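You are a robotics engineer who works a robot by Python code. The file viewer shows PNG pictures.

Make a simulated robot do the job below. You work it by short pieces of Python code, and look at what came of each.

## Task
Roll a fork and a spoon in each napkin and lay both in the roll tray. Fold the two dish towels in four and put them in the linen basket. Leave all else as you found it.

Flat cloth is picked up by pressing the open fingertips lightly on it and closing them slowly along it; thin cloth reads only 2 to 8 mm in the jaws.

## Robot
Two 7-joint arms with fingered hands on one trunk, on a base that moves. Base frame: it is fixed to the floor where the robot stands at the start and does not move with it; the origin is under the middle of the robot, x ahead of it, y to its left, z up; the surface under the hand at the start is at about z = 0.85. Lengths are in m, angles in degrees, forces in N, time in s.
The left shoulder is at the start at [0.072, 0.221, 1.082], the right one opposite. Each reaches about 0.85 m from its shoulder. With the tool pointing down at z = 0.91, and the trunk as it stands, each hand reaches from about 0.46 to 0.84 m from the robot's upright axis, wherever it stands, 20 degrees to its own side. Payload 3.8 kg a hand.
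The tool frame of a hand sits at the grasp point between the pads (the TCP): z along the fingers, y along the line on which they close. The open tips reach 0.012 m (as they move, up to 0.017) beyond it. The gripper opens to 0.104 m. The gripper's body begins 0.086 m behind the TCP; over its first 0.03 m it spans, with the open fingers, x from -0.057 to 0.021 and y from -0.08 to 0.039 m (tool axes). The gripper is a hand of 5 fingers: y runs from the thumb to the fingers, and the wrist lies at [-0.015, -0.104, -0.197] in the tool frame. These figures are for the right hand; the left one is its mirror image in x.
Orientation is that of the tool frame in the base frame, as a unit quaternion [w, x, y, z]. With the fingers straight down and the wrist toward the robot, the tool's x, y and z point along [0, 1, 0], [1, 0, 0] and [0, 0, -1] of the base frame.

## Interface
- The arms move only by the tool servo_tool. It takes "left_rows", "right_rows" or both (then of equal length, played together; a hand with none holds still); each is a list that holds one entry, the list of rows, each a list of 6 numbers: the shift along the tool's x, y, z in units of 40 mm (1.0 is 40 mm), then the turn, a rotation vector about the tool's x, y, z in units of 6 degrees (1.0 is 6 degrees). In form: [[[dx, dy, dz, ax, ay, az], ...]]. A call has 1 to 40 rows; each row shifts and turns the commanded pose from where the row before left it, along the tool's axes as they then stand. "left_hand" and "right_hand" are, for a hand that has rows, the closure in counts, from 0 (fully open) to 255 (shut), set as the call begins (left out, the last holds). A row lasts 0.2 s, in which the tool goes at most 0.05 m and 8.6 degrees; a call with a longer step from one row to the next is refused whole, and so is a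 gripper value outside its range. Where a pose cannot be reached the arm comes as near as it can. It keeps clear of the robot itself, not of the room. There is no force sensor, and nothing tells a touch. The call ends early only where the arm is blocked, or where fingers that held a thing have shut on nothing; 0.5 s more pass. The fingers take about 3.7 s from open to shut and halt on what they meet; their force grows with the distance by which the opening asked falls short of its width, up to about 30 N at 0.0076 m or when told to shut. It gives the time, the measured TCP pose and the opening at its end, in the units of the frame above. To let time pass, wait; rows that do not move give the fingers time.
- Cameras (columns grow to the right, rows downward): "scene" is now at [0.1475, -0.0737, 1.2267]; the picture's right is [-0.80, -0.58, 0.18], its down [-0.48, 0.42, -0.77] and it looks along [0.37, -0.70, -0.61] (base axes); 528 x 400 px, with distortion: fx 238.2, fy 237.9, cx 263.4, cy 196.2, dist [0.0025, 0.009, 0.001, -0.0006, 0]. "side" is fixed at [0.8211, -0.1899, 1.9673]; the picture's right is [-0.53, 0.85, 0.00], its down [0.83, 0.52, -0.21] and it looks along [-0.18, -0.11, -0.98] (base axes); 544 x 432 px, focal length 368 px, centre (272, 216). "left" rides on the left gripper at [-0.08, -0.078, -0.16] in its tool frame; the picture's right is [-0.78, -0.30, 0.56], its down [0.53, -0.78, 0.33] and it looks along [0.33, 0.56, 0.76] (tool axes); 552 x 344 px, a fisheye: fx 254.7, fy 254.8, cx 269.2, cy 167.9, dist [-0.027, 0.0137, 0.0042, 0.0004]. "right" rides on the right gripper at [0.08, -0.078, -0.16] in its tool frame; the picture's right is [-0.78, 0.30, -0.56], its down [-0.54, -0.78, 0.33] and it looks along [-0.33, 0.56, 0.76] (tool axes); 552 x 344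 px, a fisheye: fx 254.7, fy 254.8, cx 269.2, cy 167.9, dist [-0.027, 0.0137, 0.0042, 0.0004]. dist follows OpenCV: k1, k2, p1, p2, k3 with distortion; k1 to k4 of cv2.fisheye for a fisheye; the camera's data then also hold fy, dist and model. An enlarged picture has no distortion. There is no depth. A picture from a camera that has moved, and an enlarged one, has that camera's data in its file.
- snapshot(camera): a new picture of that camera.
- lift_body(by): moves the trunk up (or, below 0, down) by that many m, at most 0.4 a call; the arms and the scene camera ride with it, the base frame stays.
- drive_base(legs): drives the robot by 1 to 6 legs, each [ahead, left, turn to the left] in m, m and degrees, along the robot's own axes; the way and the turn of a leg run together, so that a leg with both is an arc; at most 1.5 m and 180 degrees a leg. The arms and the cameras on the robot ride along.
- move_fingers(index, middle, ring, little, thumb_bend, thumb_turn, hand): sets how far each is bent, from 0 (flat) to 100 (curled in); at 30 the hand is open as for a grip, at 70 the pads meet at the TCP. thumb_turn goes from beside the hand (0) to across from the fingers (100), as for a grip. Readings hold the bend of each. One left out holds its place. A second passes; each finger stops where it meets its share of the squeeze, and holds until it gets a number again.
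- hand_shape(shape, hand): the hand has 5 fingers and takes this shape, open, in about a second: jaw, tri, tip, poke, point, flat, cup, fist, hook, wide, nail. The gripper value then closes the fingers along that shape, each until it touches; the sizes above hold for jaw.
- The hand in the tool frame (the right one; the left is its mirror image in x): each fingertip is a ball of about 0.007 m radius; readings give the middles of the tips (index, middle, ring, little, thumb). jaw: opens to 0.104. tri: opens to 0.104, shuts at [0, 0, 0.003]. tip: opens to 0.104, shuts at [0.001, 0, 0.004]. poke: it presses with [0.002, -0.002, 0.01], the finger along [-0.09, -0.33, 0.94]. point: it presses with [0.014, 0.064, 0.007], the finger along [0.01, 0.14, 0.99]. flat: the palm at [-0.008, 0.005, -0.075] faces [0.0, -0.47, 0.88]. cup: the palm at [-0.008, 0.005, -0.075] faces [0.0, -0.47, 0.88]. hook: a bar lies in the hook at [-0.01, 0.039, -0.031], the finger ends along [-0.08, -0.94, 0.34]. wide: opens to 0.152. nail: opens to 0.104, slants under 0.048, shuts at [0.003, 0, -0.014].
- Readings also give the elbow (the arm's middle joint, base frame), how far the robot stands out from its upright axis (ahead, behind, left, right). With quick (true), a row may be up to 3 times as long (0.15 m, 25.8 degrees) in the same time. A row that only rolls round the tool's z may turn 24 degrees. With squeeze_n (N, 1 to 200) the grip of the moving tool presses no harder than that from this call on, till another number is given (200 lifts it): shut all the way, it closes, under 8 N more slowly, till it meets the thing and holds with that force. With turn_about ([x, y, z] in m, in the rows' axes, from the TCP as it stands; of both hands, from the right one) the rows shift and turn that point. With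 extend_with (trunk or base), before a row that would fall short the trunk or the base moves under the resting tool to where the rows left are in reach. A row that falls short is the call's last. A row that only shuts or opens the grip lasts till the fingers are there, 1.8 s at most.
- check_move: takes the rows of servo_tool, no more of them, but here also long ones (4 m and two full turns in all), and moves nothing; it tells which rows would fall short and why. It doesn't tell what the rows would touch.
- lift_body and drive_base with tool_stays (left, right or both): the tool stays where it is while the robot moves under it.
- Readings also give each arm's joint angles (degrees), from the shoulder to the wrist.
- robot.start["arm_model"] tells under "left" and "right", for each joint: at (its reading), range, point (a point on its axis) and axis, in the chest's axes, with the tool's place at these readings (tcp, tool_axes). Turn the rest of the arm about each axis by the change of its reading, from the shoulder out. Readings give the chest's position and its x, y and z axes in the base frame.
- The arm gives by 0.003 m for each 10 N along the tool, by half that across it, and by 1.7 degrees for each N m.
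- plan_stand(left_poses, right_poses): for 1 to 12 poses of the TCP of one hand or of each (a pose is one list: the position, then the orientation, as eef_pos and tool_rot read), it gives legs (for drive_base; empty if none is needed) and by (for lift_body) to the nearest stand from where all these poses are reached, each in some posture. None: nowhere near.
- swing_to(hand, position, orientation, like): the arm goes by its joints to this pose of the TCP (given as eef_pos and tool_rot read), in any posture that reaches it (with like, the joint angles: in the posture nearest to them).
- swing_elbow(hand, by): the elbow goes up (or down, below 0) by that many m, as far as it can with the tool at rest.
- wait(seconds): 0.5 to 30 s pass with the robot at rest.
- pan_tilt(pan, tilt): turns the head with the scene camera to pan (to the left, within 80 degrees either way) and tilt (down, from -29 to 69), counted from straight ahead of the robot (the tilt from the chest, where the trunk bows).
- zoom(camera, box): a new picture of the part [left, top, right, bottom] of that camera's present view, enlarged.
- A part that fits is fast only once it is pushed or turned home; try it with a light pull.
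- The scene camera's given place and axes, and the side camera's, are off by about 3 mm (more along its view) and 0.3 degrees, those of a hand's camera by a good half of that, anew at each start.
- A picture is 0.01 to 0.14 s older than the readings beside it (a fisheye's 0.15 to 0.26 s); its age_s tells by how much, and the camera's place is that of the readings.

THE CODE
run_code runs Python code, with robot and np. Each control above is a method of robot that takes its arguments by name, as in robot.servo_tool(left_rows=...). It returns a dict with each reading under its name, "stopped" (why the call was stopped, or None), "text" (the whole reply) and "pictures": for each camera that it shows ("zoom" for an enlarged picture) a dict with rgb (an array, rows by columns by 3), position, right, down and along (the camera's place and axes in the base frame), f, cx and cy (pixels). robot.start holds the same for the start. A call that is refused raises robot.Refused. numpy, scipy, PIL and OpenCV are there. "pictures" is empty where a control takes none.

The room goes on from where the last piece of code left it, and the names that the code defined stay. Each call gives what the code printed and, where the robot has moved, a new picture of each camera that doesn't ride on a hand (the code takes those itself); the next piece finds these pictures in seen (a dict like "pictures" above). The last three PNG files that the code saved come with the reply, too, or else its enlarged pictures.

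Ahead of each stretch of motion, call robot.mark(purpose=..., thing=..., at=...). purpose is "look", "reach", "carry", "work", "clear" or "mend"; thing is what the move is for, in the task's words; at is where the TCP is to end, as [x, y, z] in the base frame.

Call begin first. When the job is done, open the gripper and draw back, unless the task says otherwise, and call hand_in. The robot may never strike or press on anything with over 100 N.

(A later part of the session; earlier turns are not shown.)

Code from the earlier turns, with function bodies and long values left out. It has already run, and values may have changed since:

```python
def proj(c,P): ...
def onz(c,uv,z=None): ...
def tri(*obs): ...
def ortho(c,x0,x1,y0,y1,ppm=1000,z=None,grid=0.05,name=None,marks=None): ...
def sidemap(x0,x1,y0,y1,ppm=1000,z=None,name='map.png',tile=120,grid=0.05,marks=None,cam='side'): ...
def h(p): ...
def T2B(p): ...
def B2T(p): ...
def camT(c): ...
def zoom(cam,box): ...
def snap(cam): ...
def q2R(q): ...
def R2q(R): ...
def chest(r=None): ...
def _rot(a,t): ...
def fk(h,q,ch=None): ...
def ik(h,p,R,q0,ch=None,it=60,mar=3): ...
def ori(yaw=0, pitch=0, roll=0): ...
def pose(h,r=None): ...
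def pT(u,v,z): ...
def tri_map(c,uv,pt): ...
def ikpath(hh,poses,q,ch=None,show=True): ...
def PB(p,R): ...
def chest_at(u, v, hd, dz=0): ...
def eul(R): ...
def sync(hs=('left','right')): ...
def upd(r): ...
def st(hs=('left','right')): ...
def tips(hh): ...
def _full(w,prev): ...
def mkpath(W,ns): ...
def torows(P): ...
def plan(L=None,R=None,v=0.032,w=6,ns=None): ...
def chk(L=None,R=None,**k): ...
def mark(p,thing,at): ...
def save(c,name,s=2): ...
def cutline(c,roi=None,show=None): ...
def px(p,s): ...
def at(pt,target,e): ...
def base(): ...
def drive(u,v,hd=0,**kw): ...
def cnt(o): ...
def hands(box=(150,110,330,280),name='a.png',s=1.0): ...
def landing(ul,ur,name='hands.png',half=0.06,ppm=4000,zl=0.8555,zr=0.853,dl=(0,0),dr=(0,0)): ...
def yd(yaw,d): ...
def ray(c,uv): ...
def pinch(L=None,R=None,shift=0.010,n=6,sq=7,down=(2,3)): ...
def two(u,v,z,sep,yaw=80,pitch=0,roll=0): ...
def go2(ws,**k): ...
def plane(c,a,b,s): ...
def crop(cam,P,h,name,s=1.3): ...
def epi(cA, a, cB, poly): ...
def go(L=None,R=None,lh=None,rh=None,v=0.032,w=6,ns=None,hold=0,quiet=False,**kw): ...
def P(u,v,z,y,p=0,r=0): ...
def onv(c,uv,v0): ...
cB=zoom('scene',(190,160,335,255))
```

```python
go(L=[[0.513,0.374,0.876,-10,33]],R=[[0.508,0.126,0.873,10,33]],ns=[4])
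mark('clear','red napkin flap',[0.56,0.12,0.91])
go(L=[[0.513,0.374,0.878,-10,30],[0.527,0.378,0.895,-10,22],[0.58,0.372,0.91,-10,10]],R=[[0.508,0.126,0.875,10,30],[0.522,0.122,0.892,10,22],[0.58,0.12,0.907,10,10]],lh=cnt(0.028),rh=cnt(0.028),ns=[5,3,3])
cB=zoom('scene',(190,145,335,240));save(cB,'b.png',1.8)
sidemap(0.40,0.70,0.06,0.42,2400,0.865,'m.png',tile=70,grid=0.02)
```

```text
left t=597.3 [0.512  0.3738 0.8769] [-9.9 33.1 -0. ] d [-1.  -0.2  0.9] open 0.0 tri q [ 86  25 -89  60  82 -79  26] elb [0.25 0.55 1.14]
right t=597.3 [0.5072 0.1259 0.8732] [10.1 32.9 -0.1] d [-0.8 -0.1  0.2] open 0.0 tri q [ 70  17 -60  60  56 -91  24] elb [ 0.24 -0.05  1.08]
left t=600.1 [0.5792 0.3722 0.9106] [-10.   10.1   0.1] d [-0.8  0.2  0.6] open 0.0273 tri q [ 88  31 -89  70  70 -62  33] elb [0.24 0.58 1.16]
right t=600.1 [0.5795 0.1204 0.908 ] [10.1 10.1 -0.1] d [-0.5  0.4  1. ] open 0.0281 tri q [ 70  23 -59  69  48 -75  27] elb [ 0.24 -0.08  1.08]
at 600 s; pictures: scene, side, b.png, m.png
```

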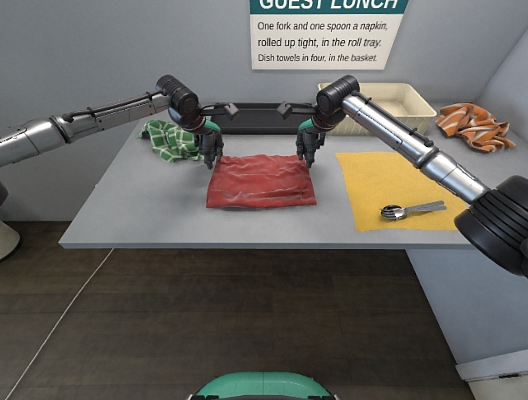

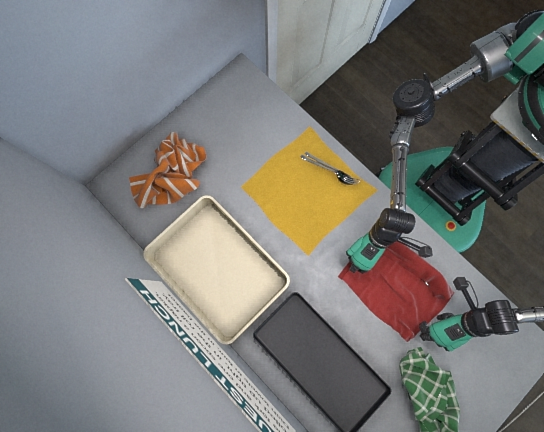

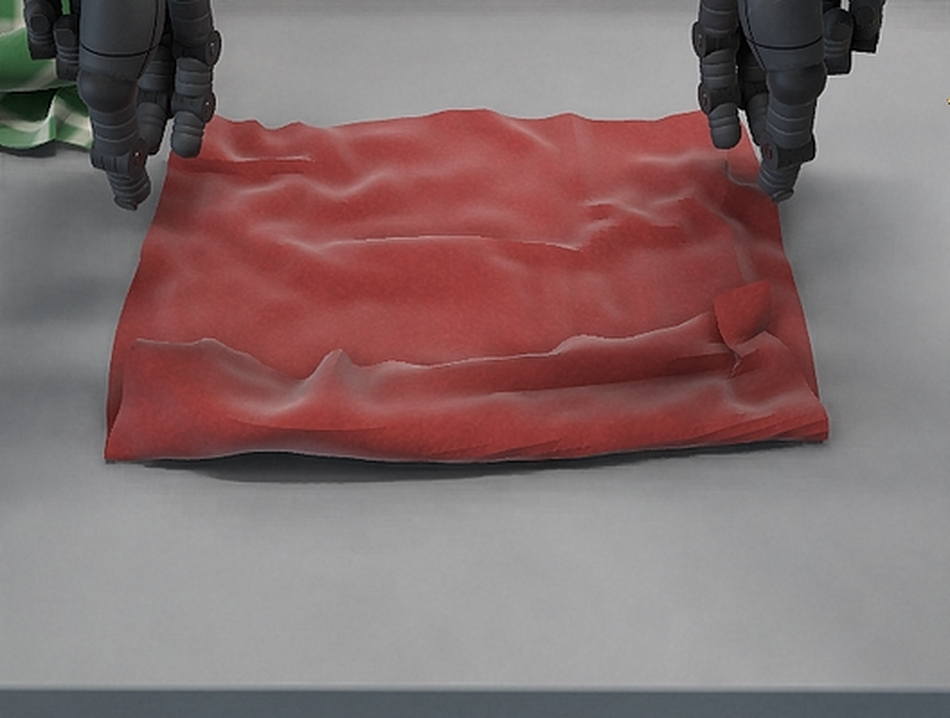

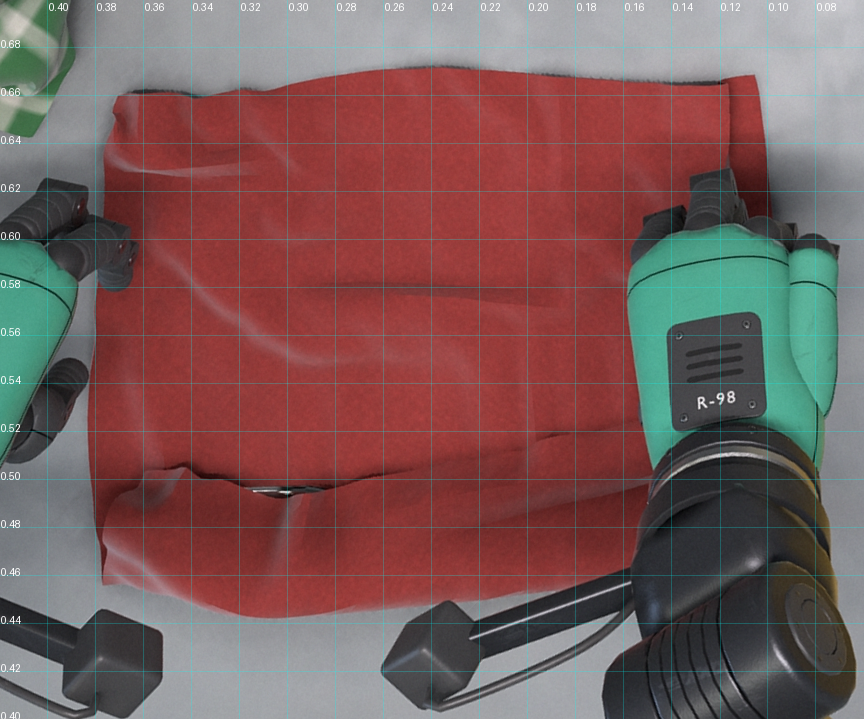

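```python
mark('reach','far corners of the red napkin',[0.64,0.126,0.8625])
go(L=[[0.6355,0.357,0.884,-10,0]],R=[[0.64,0.126,0.881,10,0]],ns=[4])
landing(1,1,zl=0.857,zr=0.854)
```

```text
left t=601.5 [0.6345 0.3573 0.8847] [-10.    0.    0.2] d [-1.   0.3  0.7] open 0.0273 tri q [ 84  25 -89  59  63 -49  33] elb [0.25 0.55 1.14]
right t=601.5 [0.6392 0.1263 0.882 ] [10.2  0.2 -0.2] d [-0.8  0.3  1. ] open 0.0281 tri q [ 69  17 -59  55  43 -59  24] elb [ 0.24 -0.05  1.08]
at 601 s; pictures: scene, side, hands.png
```

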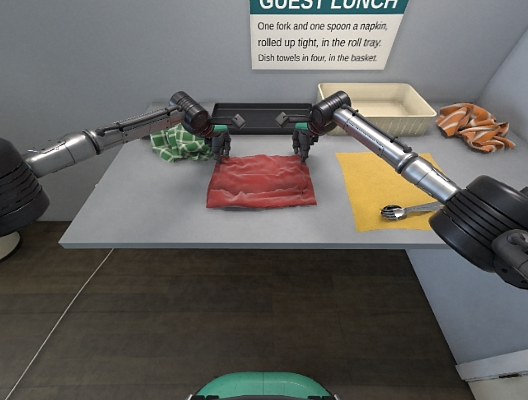

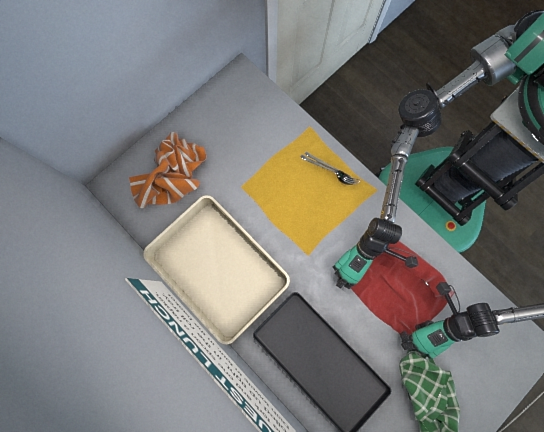

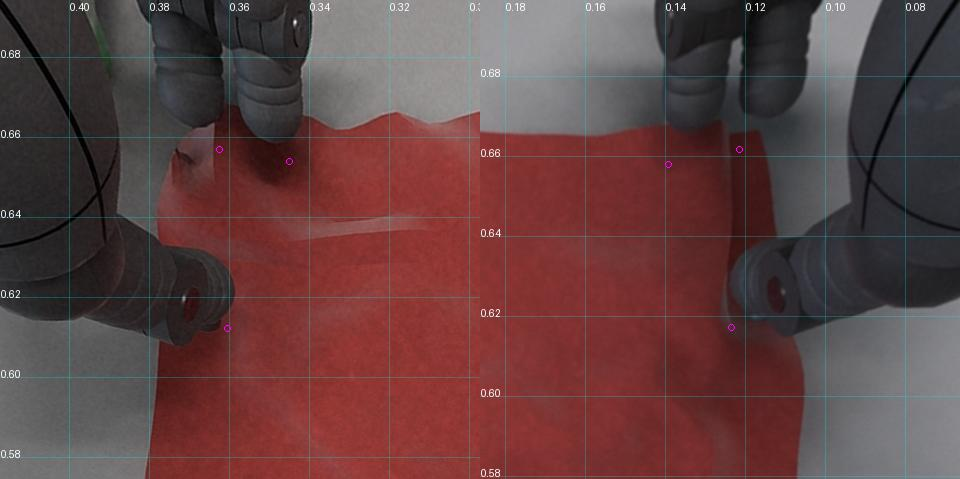

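```python
pinch(L=[0.638,0.357,0.865,-10,0,0],R=[0.641,0.127,0.8625,10,0,0],shift=-0.008)
mark('work','red napkin: far edge over the bundle',[0.42,0.127,0.88])
go(L=[[0.628,0.359,0.876,-10,0],[0.605,0.361,0.915,-10,-5]],R=[[0.631,0.125,0.874,10,0],[0.607,0.123,0.913,10,-5]],lh=255,rh=255,squeeze_n=15,ns=[3,4])
hands((110,80,330,280))
cB=zoom('scene',(190,125,335,220));save(cB,'b.png',1.8)
```

```text
left t=602.8 [0.6372 0.3572 0.8683] [-10.   -0.2   0. ] d [-0.8  0.2  3.3] open 0.0277 tri q [ 82  23 -89  56  63 -47  33] elb [0.25 0.54 1.13]
right t=602.8 [0.6402 0.1269 0.8644] [10.   0.1 -0.2] d [-0.8 -0.1  1.9] open 0.0281 tri q [ 68  16 -59  53  42 -56  24] elb [ 0.24 -0.05  1.07]
left t=604.9 [0.6296 0.3578 0.8691] [-10.   -0.2   0. ] d [-0.5 -0.6  4.1] open 0.0 tri q [ 83  25 -91  60  63 -46  35] elb [0.25 0.55 1.13]
right t=604.9 [0.6319 0.1261 0.8647] [10.  -0.  -0.2] d [-1.2  0.5  2.2] open 0.0 tri q [ 67  18 -59  57  41 -58  25] elb [ 0.24 -0.06  1.07]
left t=606.9 [0.604  0.3603 0.9157] [-10.  -5.   0.] d [-1.  -0.7  0.7] open 0.0 tri q [ 86  35 -90  78  54 -50  46] elb [0.23 0.6  1.15]
right t=606.9 [0.606  0.1234 0.9141] [10.  -4.9 -0.2] d [-1.   0.4  1.1] open 0.0 tri q [ 65  28 -59  77  38 -62  34] elb [ 0.22 -0.1   1.07]
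at 607 s; pictures: scene, side, a.png, b.png
```

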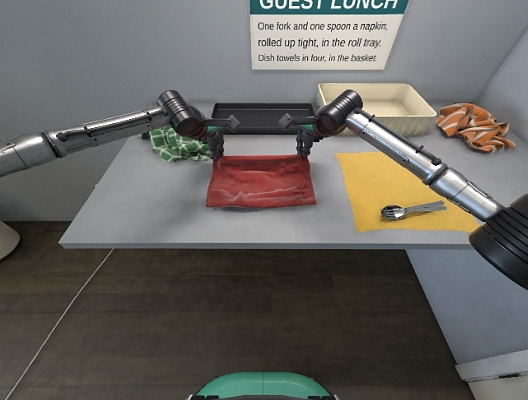

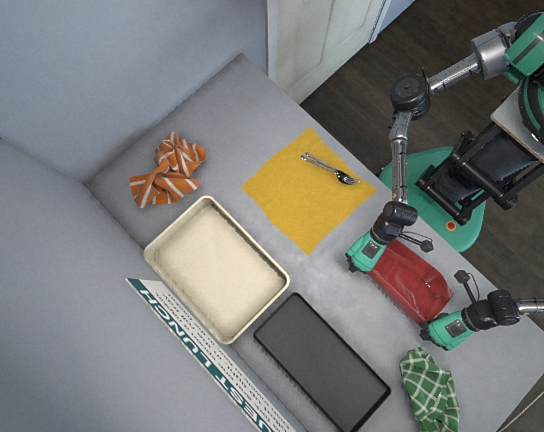

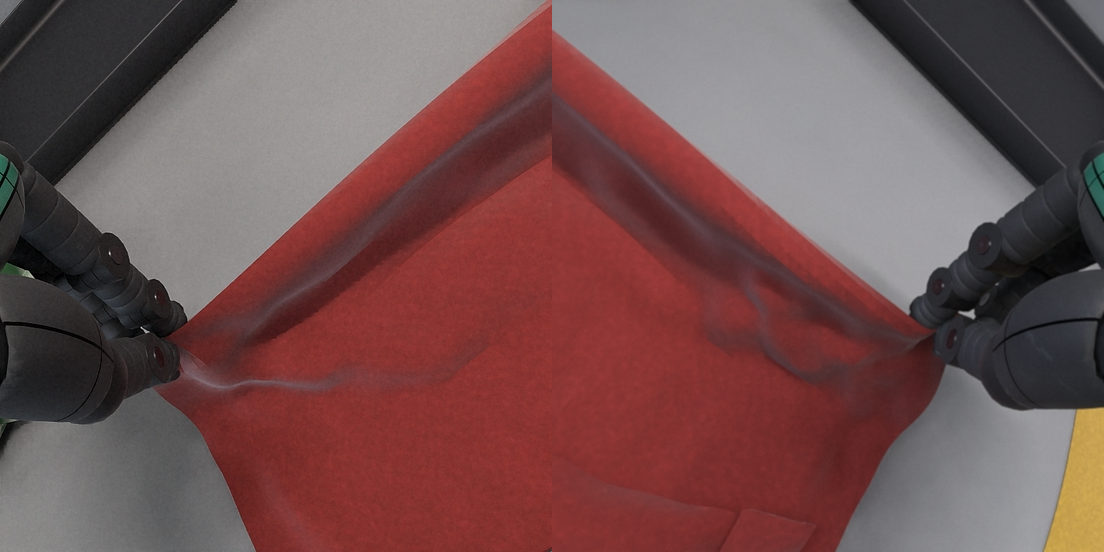

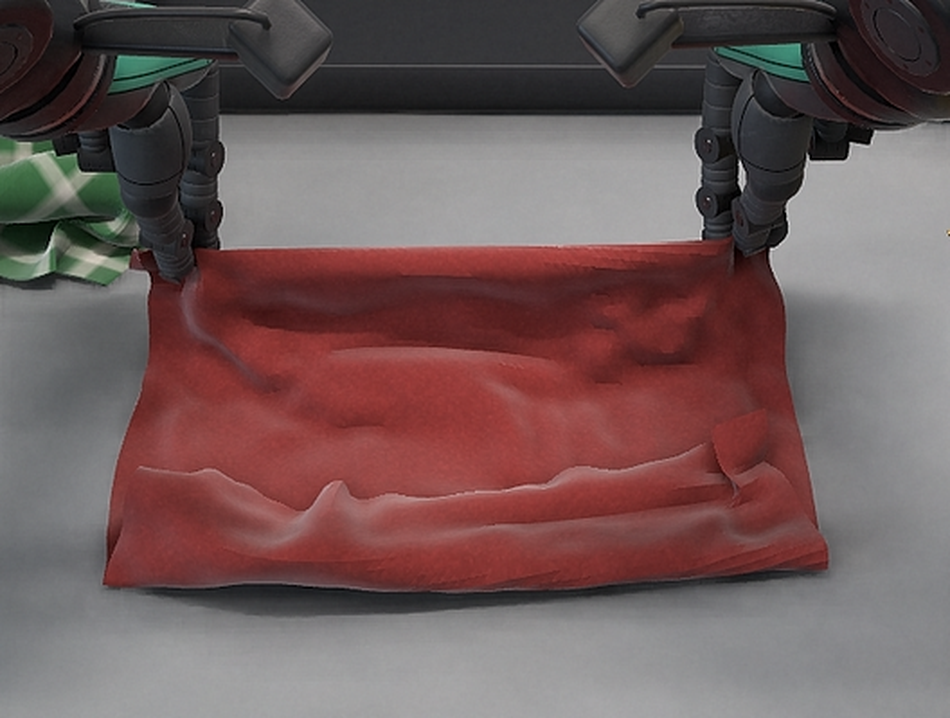

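```python
go(L=[[0.565,0.36,0.95,-10,-12],[0.505,0.36,0.962,-10,-20],[0.45,0.36,0.94,-10,-28],[0.418,0.36,0.905,-10,-32]],R=[[0.567,0.124,0.948,10,-12],[0.51,0.124,0.96,10,-20],[0.458,0.124,0.937,10,-28],[0.425,0.124,0.902,10,-32]],ns=[3,3,3,3])
hands((110,80,330,280))
cB=zoom('scene',(190,160,335,255));save(cB,'b.png',1.8)
sidemap(0.34,0.58,0.06,0.42,2400,0.87,'m.png',tile=70,grid=0.02)
```

```text
left t=610.0 [0.4165 0.3595 0.9058] [ -9.7 -32.   -0.3] d [-1.5 -0.5  0.8] open 0.0 tri q [ 66  64 -95 132 -16 -60  95] elb [0.11 0.7  1.11]
right t=610.0 [0.4241 0.1239 0.9031] [ 10.  -32.   -0.3] d [-0.9 -0.1  1.1] open 0.0 tri q [ 31  54 -59 130 -16 -58  74] elb [ 0.08 -0.21  1.03]
at 610 s; pictures: scene, side, a.png, b.png, m.png
```

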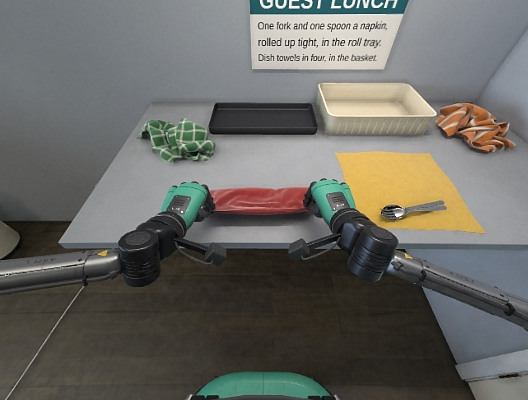

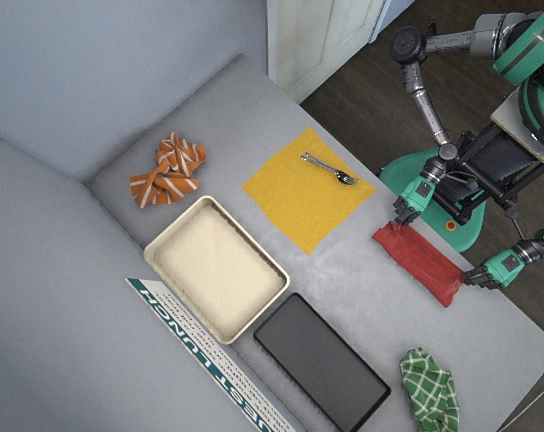

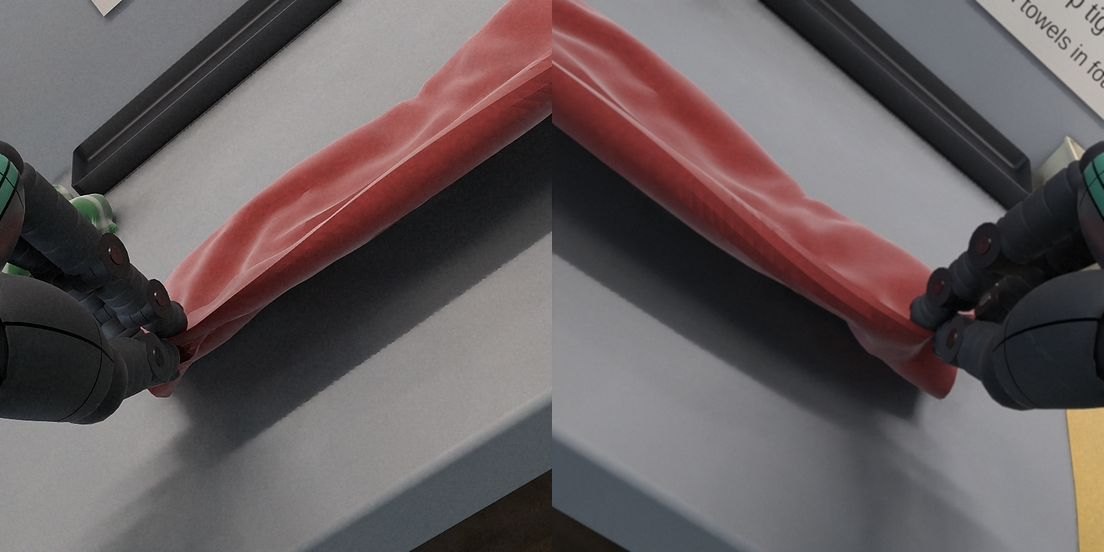

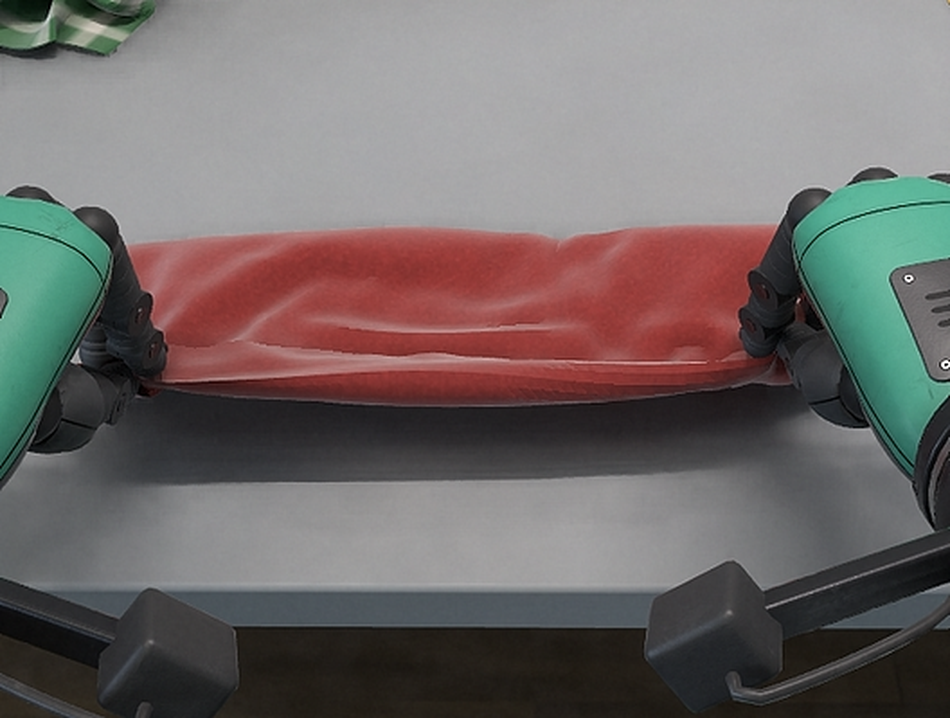

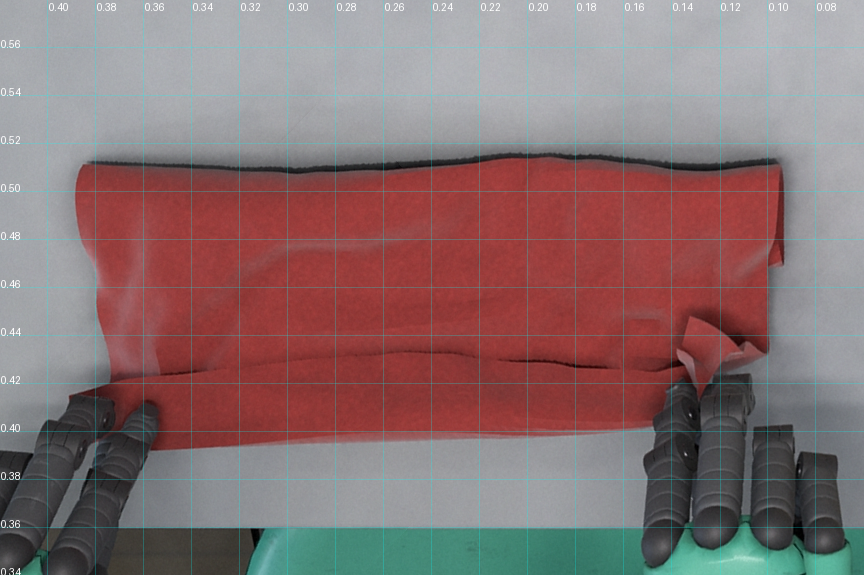

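```python
go(L=[[0.40,0.36,0.888,-10,-32],[0.388,0.36,0.879,-10,-31]],R=[[0.41,0.124,0.885,10,-32],[0.399,0.124,0.876,10,-31]],ns=[3,3])
mark('clear','red napkin tail',[0.37,0.125,0.91])
go(L=[[0.387,0.36,0.879,-10,-28],[0.365,0.361,0.887,-10,-16],[0.36,0.364,0.912,-10,-6]],R=[[0.398,0.124,0.876,10,-28],[0.375,0.123,0.884,10,-16],[0.368,0.121,0.91,10,-6]],lh=cnt(0.03),rh=cnt(0.03),ns=[5,3,3])
cB=zoom('scene',(190,165,335,260));save(cB,'b.png',1.8)
sidemap(0.33,0.56,0.06,0.42,2400,0.868,'m.png',tile=70,grid=0.02)
hands((110,60,330,260))
```

```text
left t=612.0 [0.387  0.3599 0.8791] [ -9.8 -31.1  -0.1] d [-1.  -0.1  0.1] open 0.0 tri q [ 60  64 -97 133 -22 -63  97] elb [0.1 0.7 1.1]
right t=612.0 [0.3978 0.1241 0.8772] [ 10.  -31.2  -0.1] d [-1.2  0.1  1.2] open 0.0 tri q [ 27  56 -62 131 -22 -58  78] elb [ 0.06 -0.21  1.03]
left t=614.7 [0.359  0.364  0.9121] [-10.   -6.3  -0. ] d [-1.   0.   0.1] open 0.0304 tri q [ 77  65 -91 138  29 -68  75] elb [0.12 0.71 1.14]
right t=614.7 [0.3671 0.1204 0.9111] [10.1 -6.1 -0.2] d [-0.9 -0.6  1.1] open 0.0317 tri q [ 41  54 -55 135  24 -78  59] elb [ 0.11 -0.21  1.05]
at 615 s; pictures: scene, side, b.png, m.png, a.png
```

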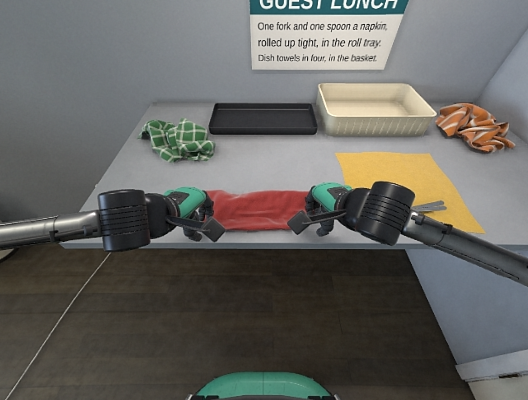

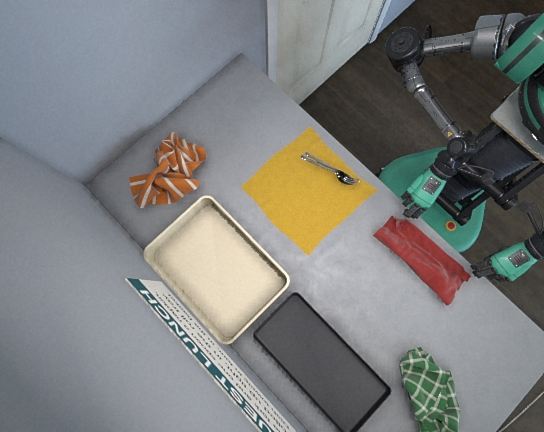

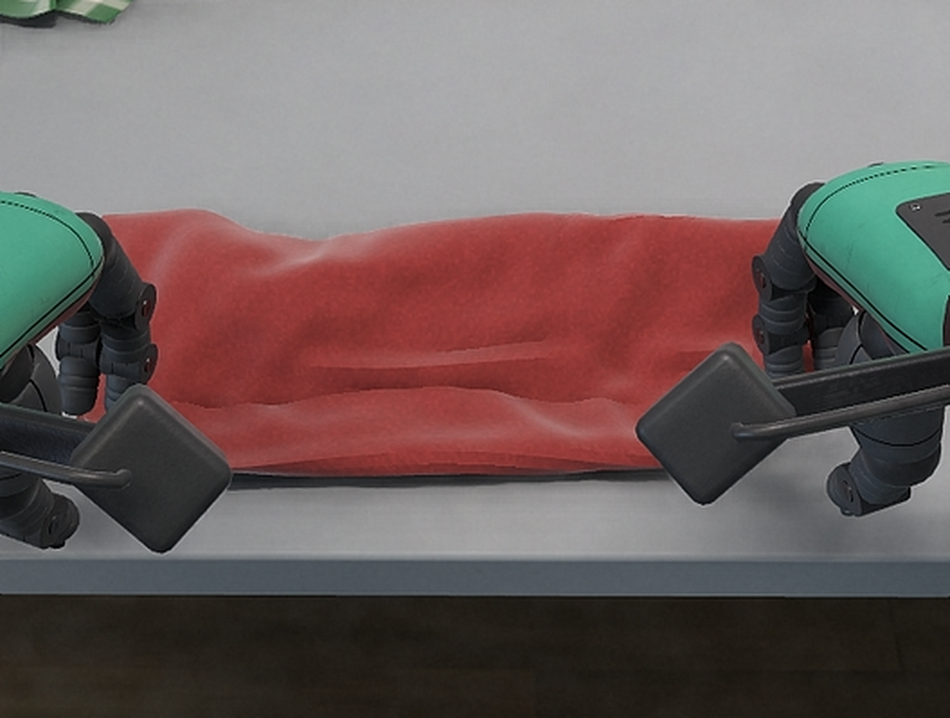

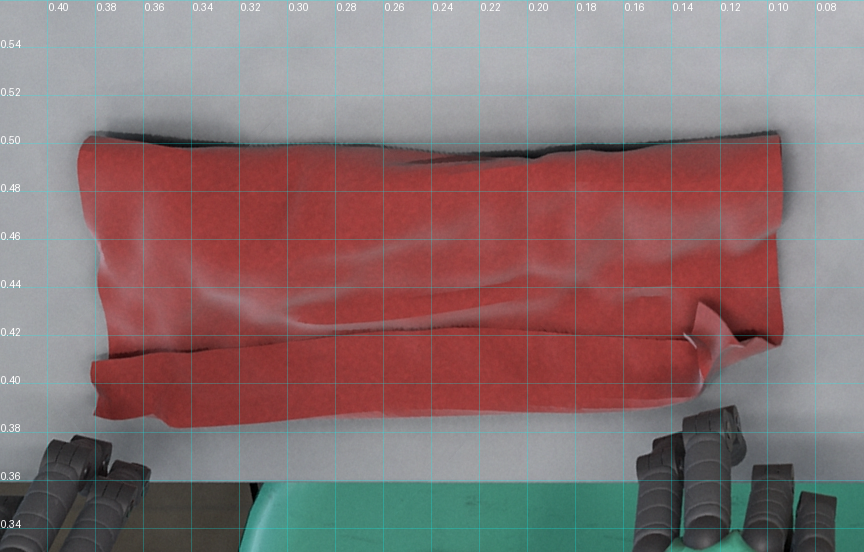

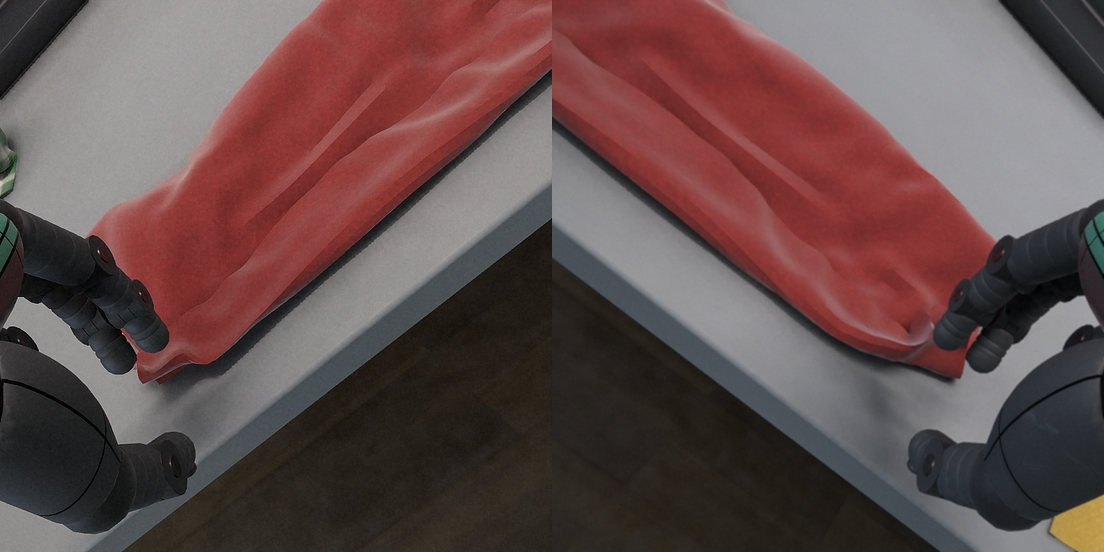

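```python
mark('reach','ends of the red roll',[0.484,0.122,0.8625])
go(L=[[0.43,0.371,0.915,-4,-1],[0.479,0.373,0.90,0,1]],R=[[0.435,0.12,0.912,4,-1],[0.484,0.121,0.897,0,1]],lh=cnt(0.054),rh=cnt(0.046),ns=[3,3],hold=1)
print(tips('left')[[0,1,4]].round(4),tips('right')[[0,1,4]].round(4))
landing(1,1,zl=0.865,zr=0.862)
```

```text
left t=616.4 [0.4783 0.3726 0.9003] [-0.1  0.8 -0.3] d [-0.7 -0.4  0.3] open 0.0525 tri q [ 80  49 -87 108  44 -68  68] elb [0.19 0.65 1.14]
right t=616.4 [0.4831 0.1207 0.898 ] [-0.1  1.2 -0.2] d [-0.9 -0.3  1. ] open 0.0458 tri q [ 53  37 -56 105  30 -82  54] elb [ 0.18 -0.14  1.04]
[[0.5119 0.364  0.8957]
 [0.5116 0.382  0.8955]
 [0.4432 0.373  0.8977]] [[0.5127 0.129  0.8932]
 [0.5137 0.1121 0.8932]
 [0.4525 0.1204 0.8957]]
at 616 s; pictures: scene, side, hands.png
```

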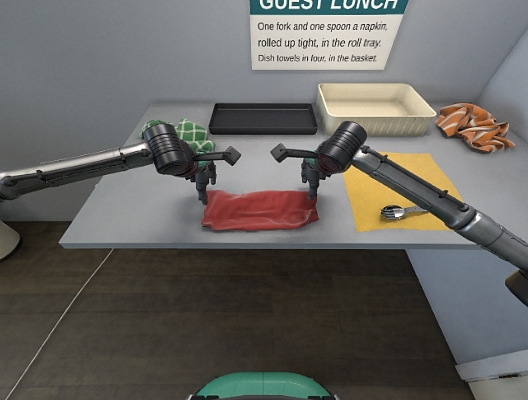

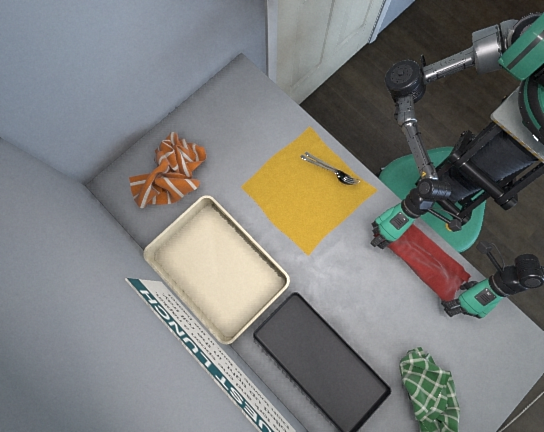

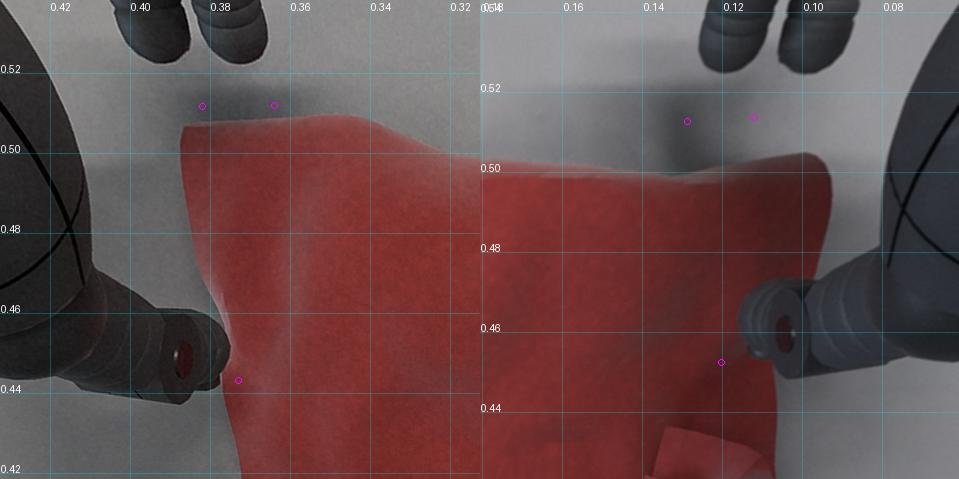

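```python
go(L=[[0.481,0.371,0.875,4,1],[0.481,0.371,0.865]],R=[[0.482,0.121,0.872],[0.482,0.121,0.8625]],ns=[3,3])
go(L=[[],[]],R=[[],[]],lh=255,rh=255,squeeze_n=7,ns=[10,4])
cB=zoom('scene',(190,165,335,260));save(cB,'b.png',1.8)
hands((130,90,330,280))
```

```text
left t=617.8 [0.4809 0.371  0.8671] [ 3.7  0.7 -0.1] d [-0.1  0.   2.1] open 0.0523 tri q [ 78  46 -90 105  40 -67  74] elb [0.19 0.64 1.12]
right t=617.8 [0.4809 0.1209 0.8643] [-0.1  1.  -0.2] d [-1.1 -0.1  1.8] open 0.0458 tri q [ 50  36 -57 104  27 -78  54] elb [ 0.17 -0.14  1.03]
left t=623.1 [0.4802 0.3707 0.8679] [ 3.7  0.8 -0.1] d [-0.8 -0.3  2.9] open 0.0 tri q [ 78  46 -90 105  40 -68  74] elb [0.19 0.64 1.12]
right t=623.1 [0.4801 0.1211 0.8657] [-0.1  1.1 -0.1] d [-1.9  0.1  3.2] open 0.0 tri q [ 50  36 -57 104  27 -78  54] elb [ 0.17 -0.14  1.03]
at 624 s; pictures: scene, side, b.png, a.png
```

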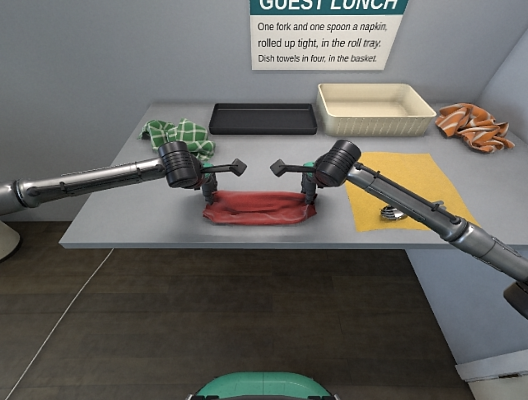

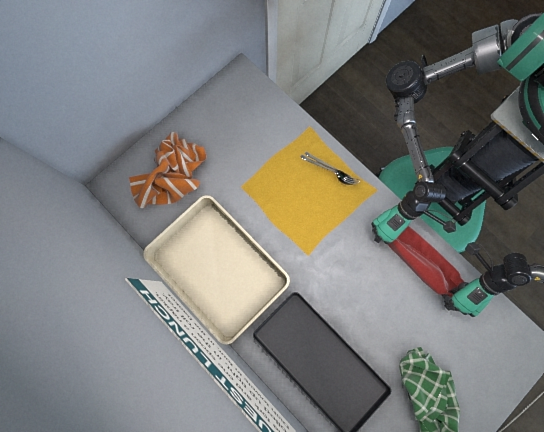

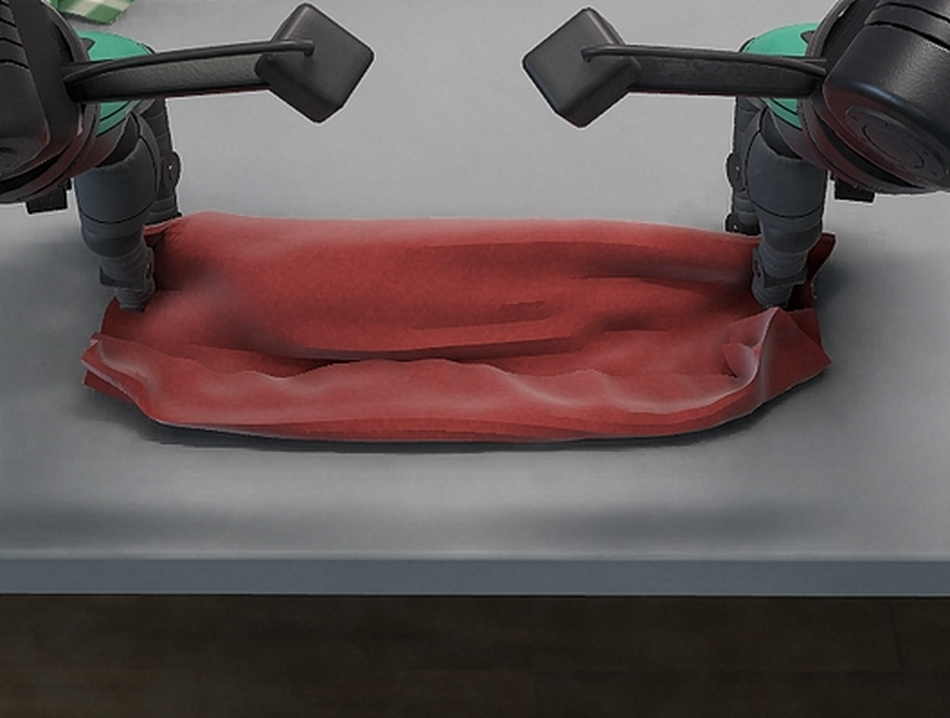

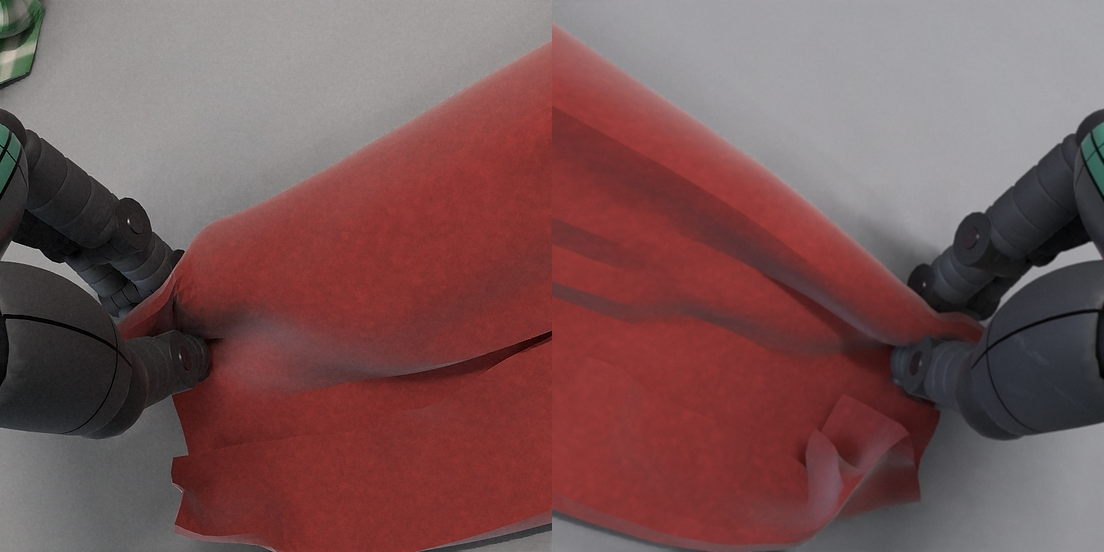

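```python
mark('work','red roll onto its tail',[0.52,0.121,0.87])
go(L=[[0.482,0.371,0.878],[0.495,0.371,0.915]],R=[[0.483,0.121,0.876],[0.496,0.121,0.912]],lh=255,rh=255,squeeze_n=15,ns=[3,5])
cB=zoom('scene',(190,150,335,245));save(cB,'b.png',1.8)
hands((110,70,330,290))
sidemap(0.40,0.58,0.06,0.42,2400,0.905,'m.png',tile=70,grid=0.02)
```

```text
left t=627.0 [0.4937 0.3712 0.9153] [3.7 0.9 0. ] d [-1.3  0.2  0.3] open 0.0 tri q [ 81  46 -86 105  46 -71  69] elb [0.2  0.64 1.14]
right t=627.0 [0.4952 0.1207 0.9127] [-0.1  1.1 -0.1] d [-0.8 -0.3  0.7] open 0.0 tri q [ 56  36 -55 103  32 -82  52] elb [ 0.18 -0.14  1.04]
at 629 s; pictures: scene, side, b.png, a.png, m.png
```

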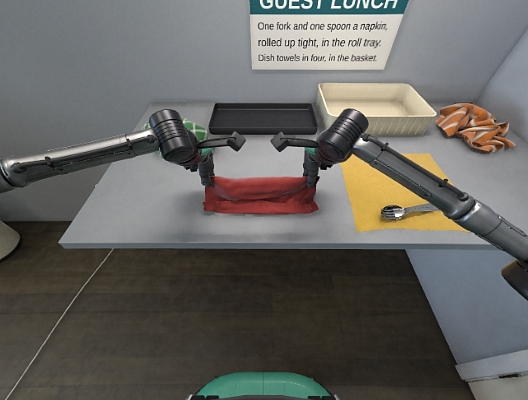

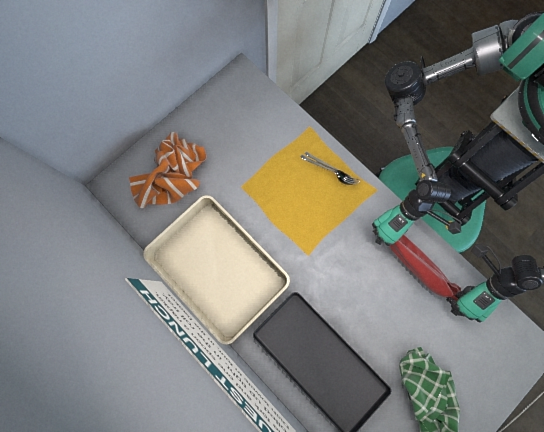

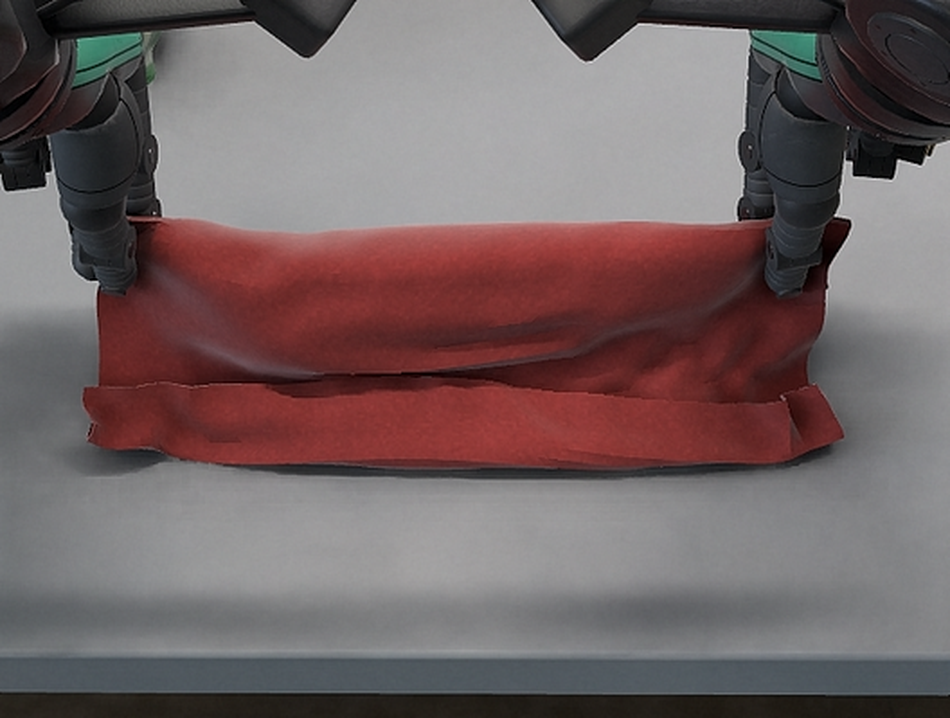

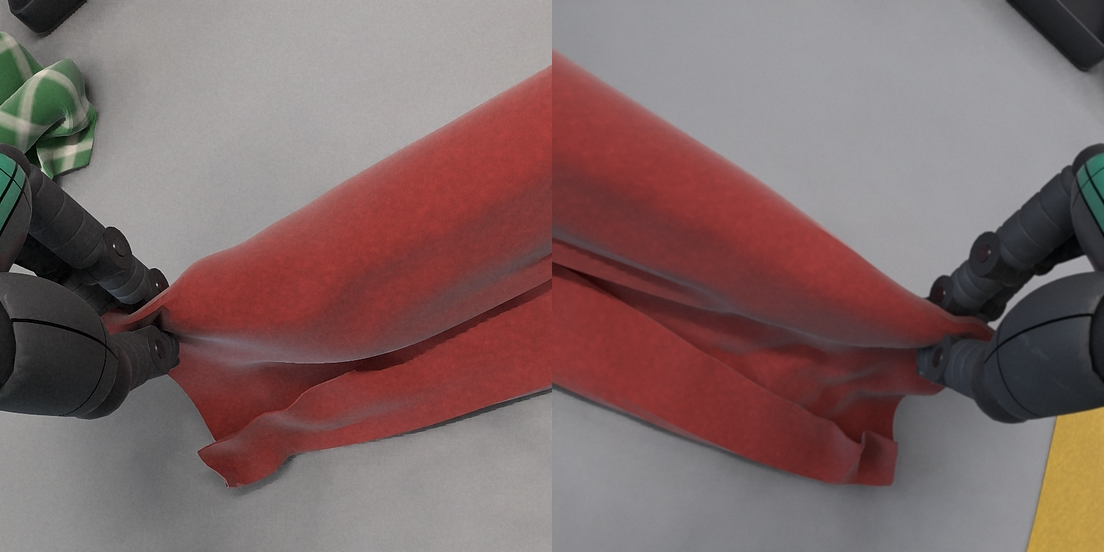

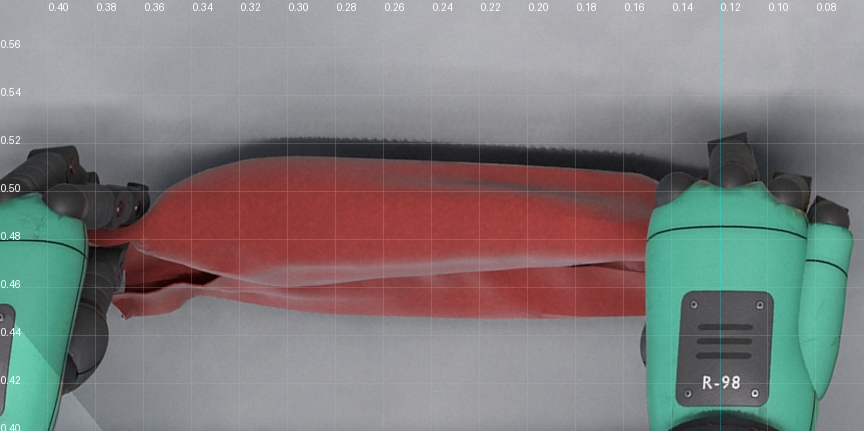

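```python
go(L=[[0.54,0.371,0.928],[0.60,0.371,0.965]],R=[[0.541,0.121,0.925],[0.601,0.121,0.962]],ns=[4,5])
cB=zoom('scene',(195,115,330,205));save(cB,'b.png',1.8)
hands((110,70,330,290))
```

```text
left t=630.8 [0.5991 0.3715 0.9658] [ 3.7  1.  -0.1] d [-0.9  0.5  0.8] open 0.0 tri q [ 87  32 -82  77  55 -68  53] elb [0.24 0.59 1.16]
right t=630.8 [0.6003 0.1216 0.9628] [ 0.   1.2 -0.1] d [-0.7  0.6  0.8] open 0.0 tri q [ 69  22 -53  75  36 -78  39] elb [ 0.24 -0.08  1.08]
at 632 s; pictures: scene, side, b.png, a.png
```

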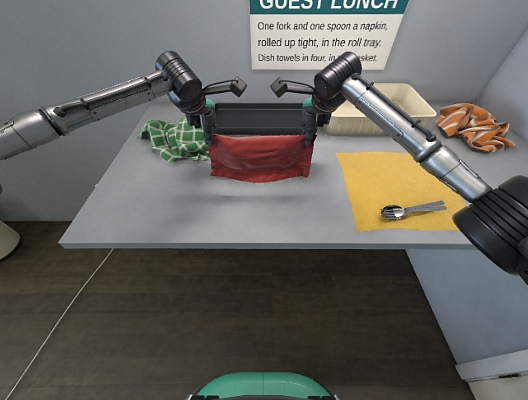

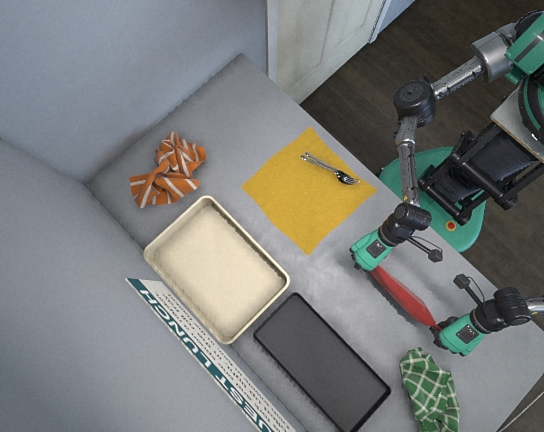

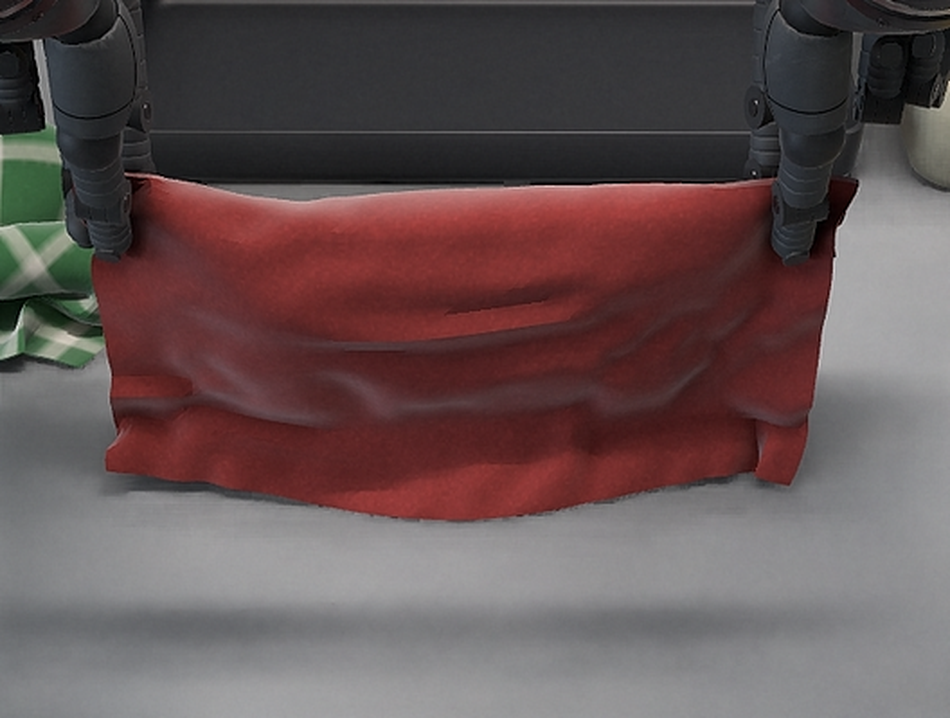

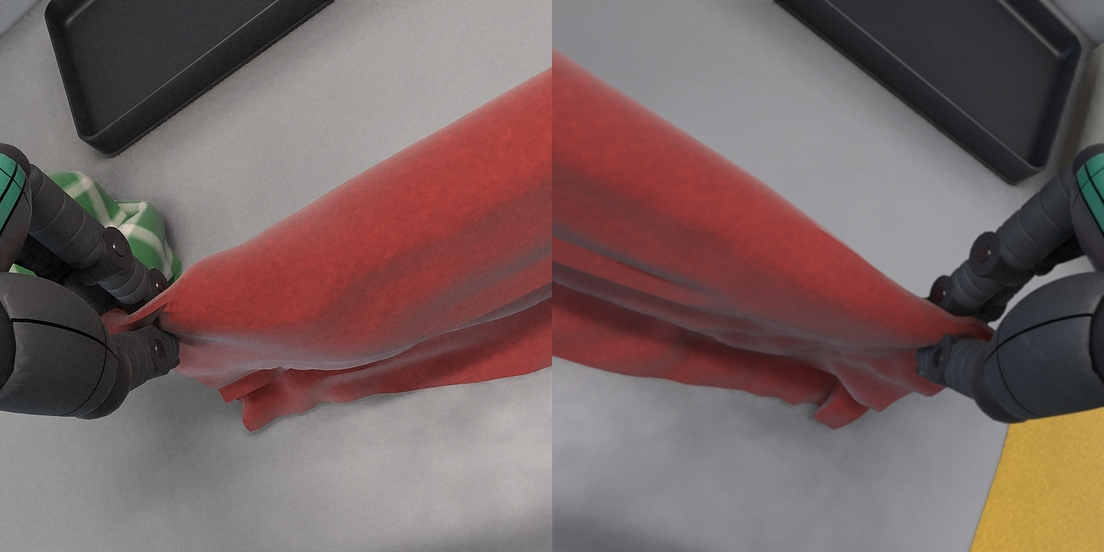

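```python
go(L=[[0.612,0.371,0.985],[0.575,0.371,0.945],[0.525,0.371,0.895],[0.505,0.371,0.872]],R=[[0.613,0.121,0.982],[0.576,0.121,0.942],[0.526,0.121,0.892],[0.506,0.121,0.869]],ns=[2,3,4,3])
sidemap(0.44,0.66,0.06,0.42,2400,0.865,'m.png',tile=70,grid=0.02)
hands((110,70,330,290))
```

```text
left t=634.8 [0.5032 0.3717 0.8725] [3.7 0.7 0. ] d [-1.8  0.7  0.5] open 0.0 tri q [ 79  44 -89 100  42 -66  71] elb [0.2  0.64 1.13]
right t=634.8 [0.5049 0.1208 0.8702] [-0.1  1.1 -0.1] d [-1.1 -0.2  1.2] open 0.0 tri q [ 53  34 -57  98  29 -77  52] elb [ 0.18 -0.13  1.03]
at 638 s; pictures: scene, side, m.png, a.png
```

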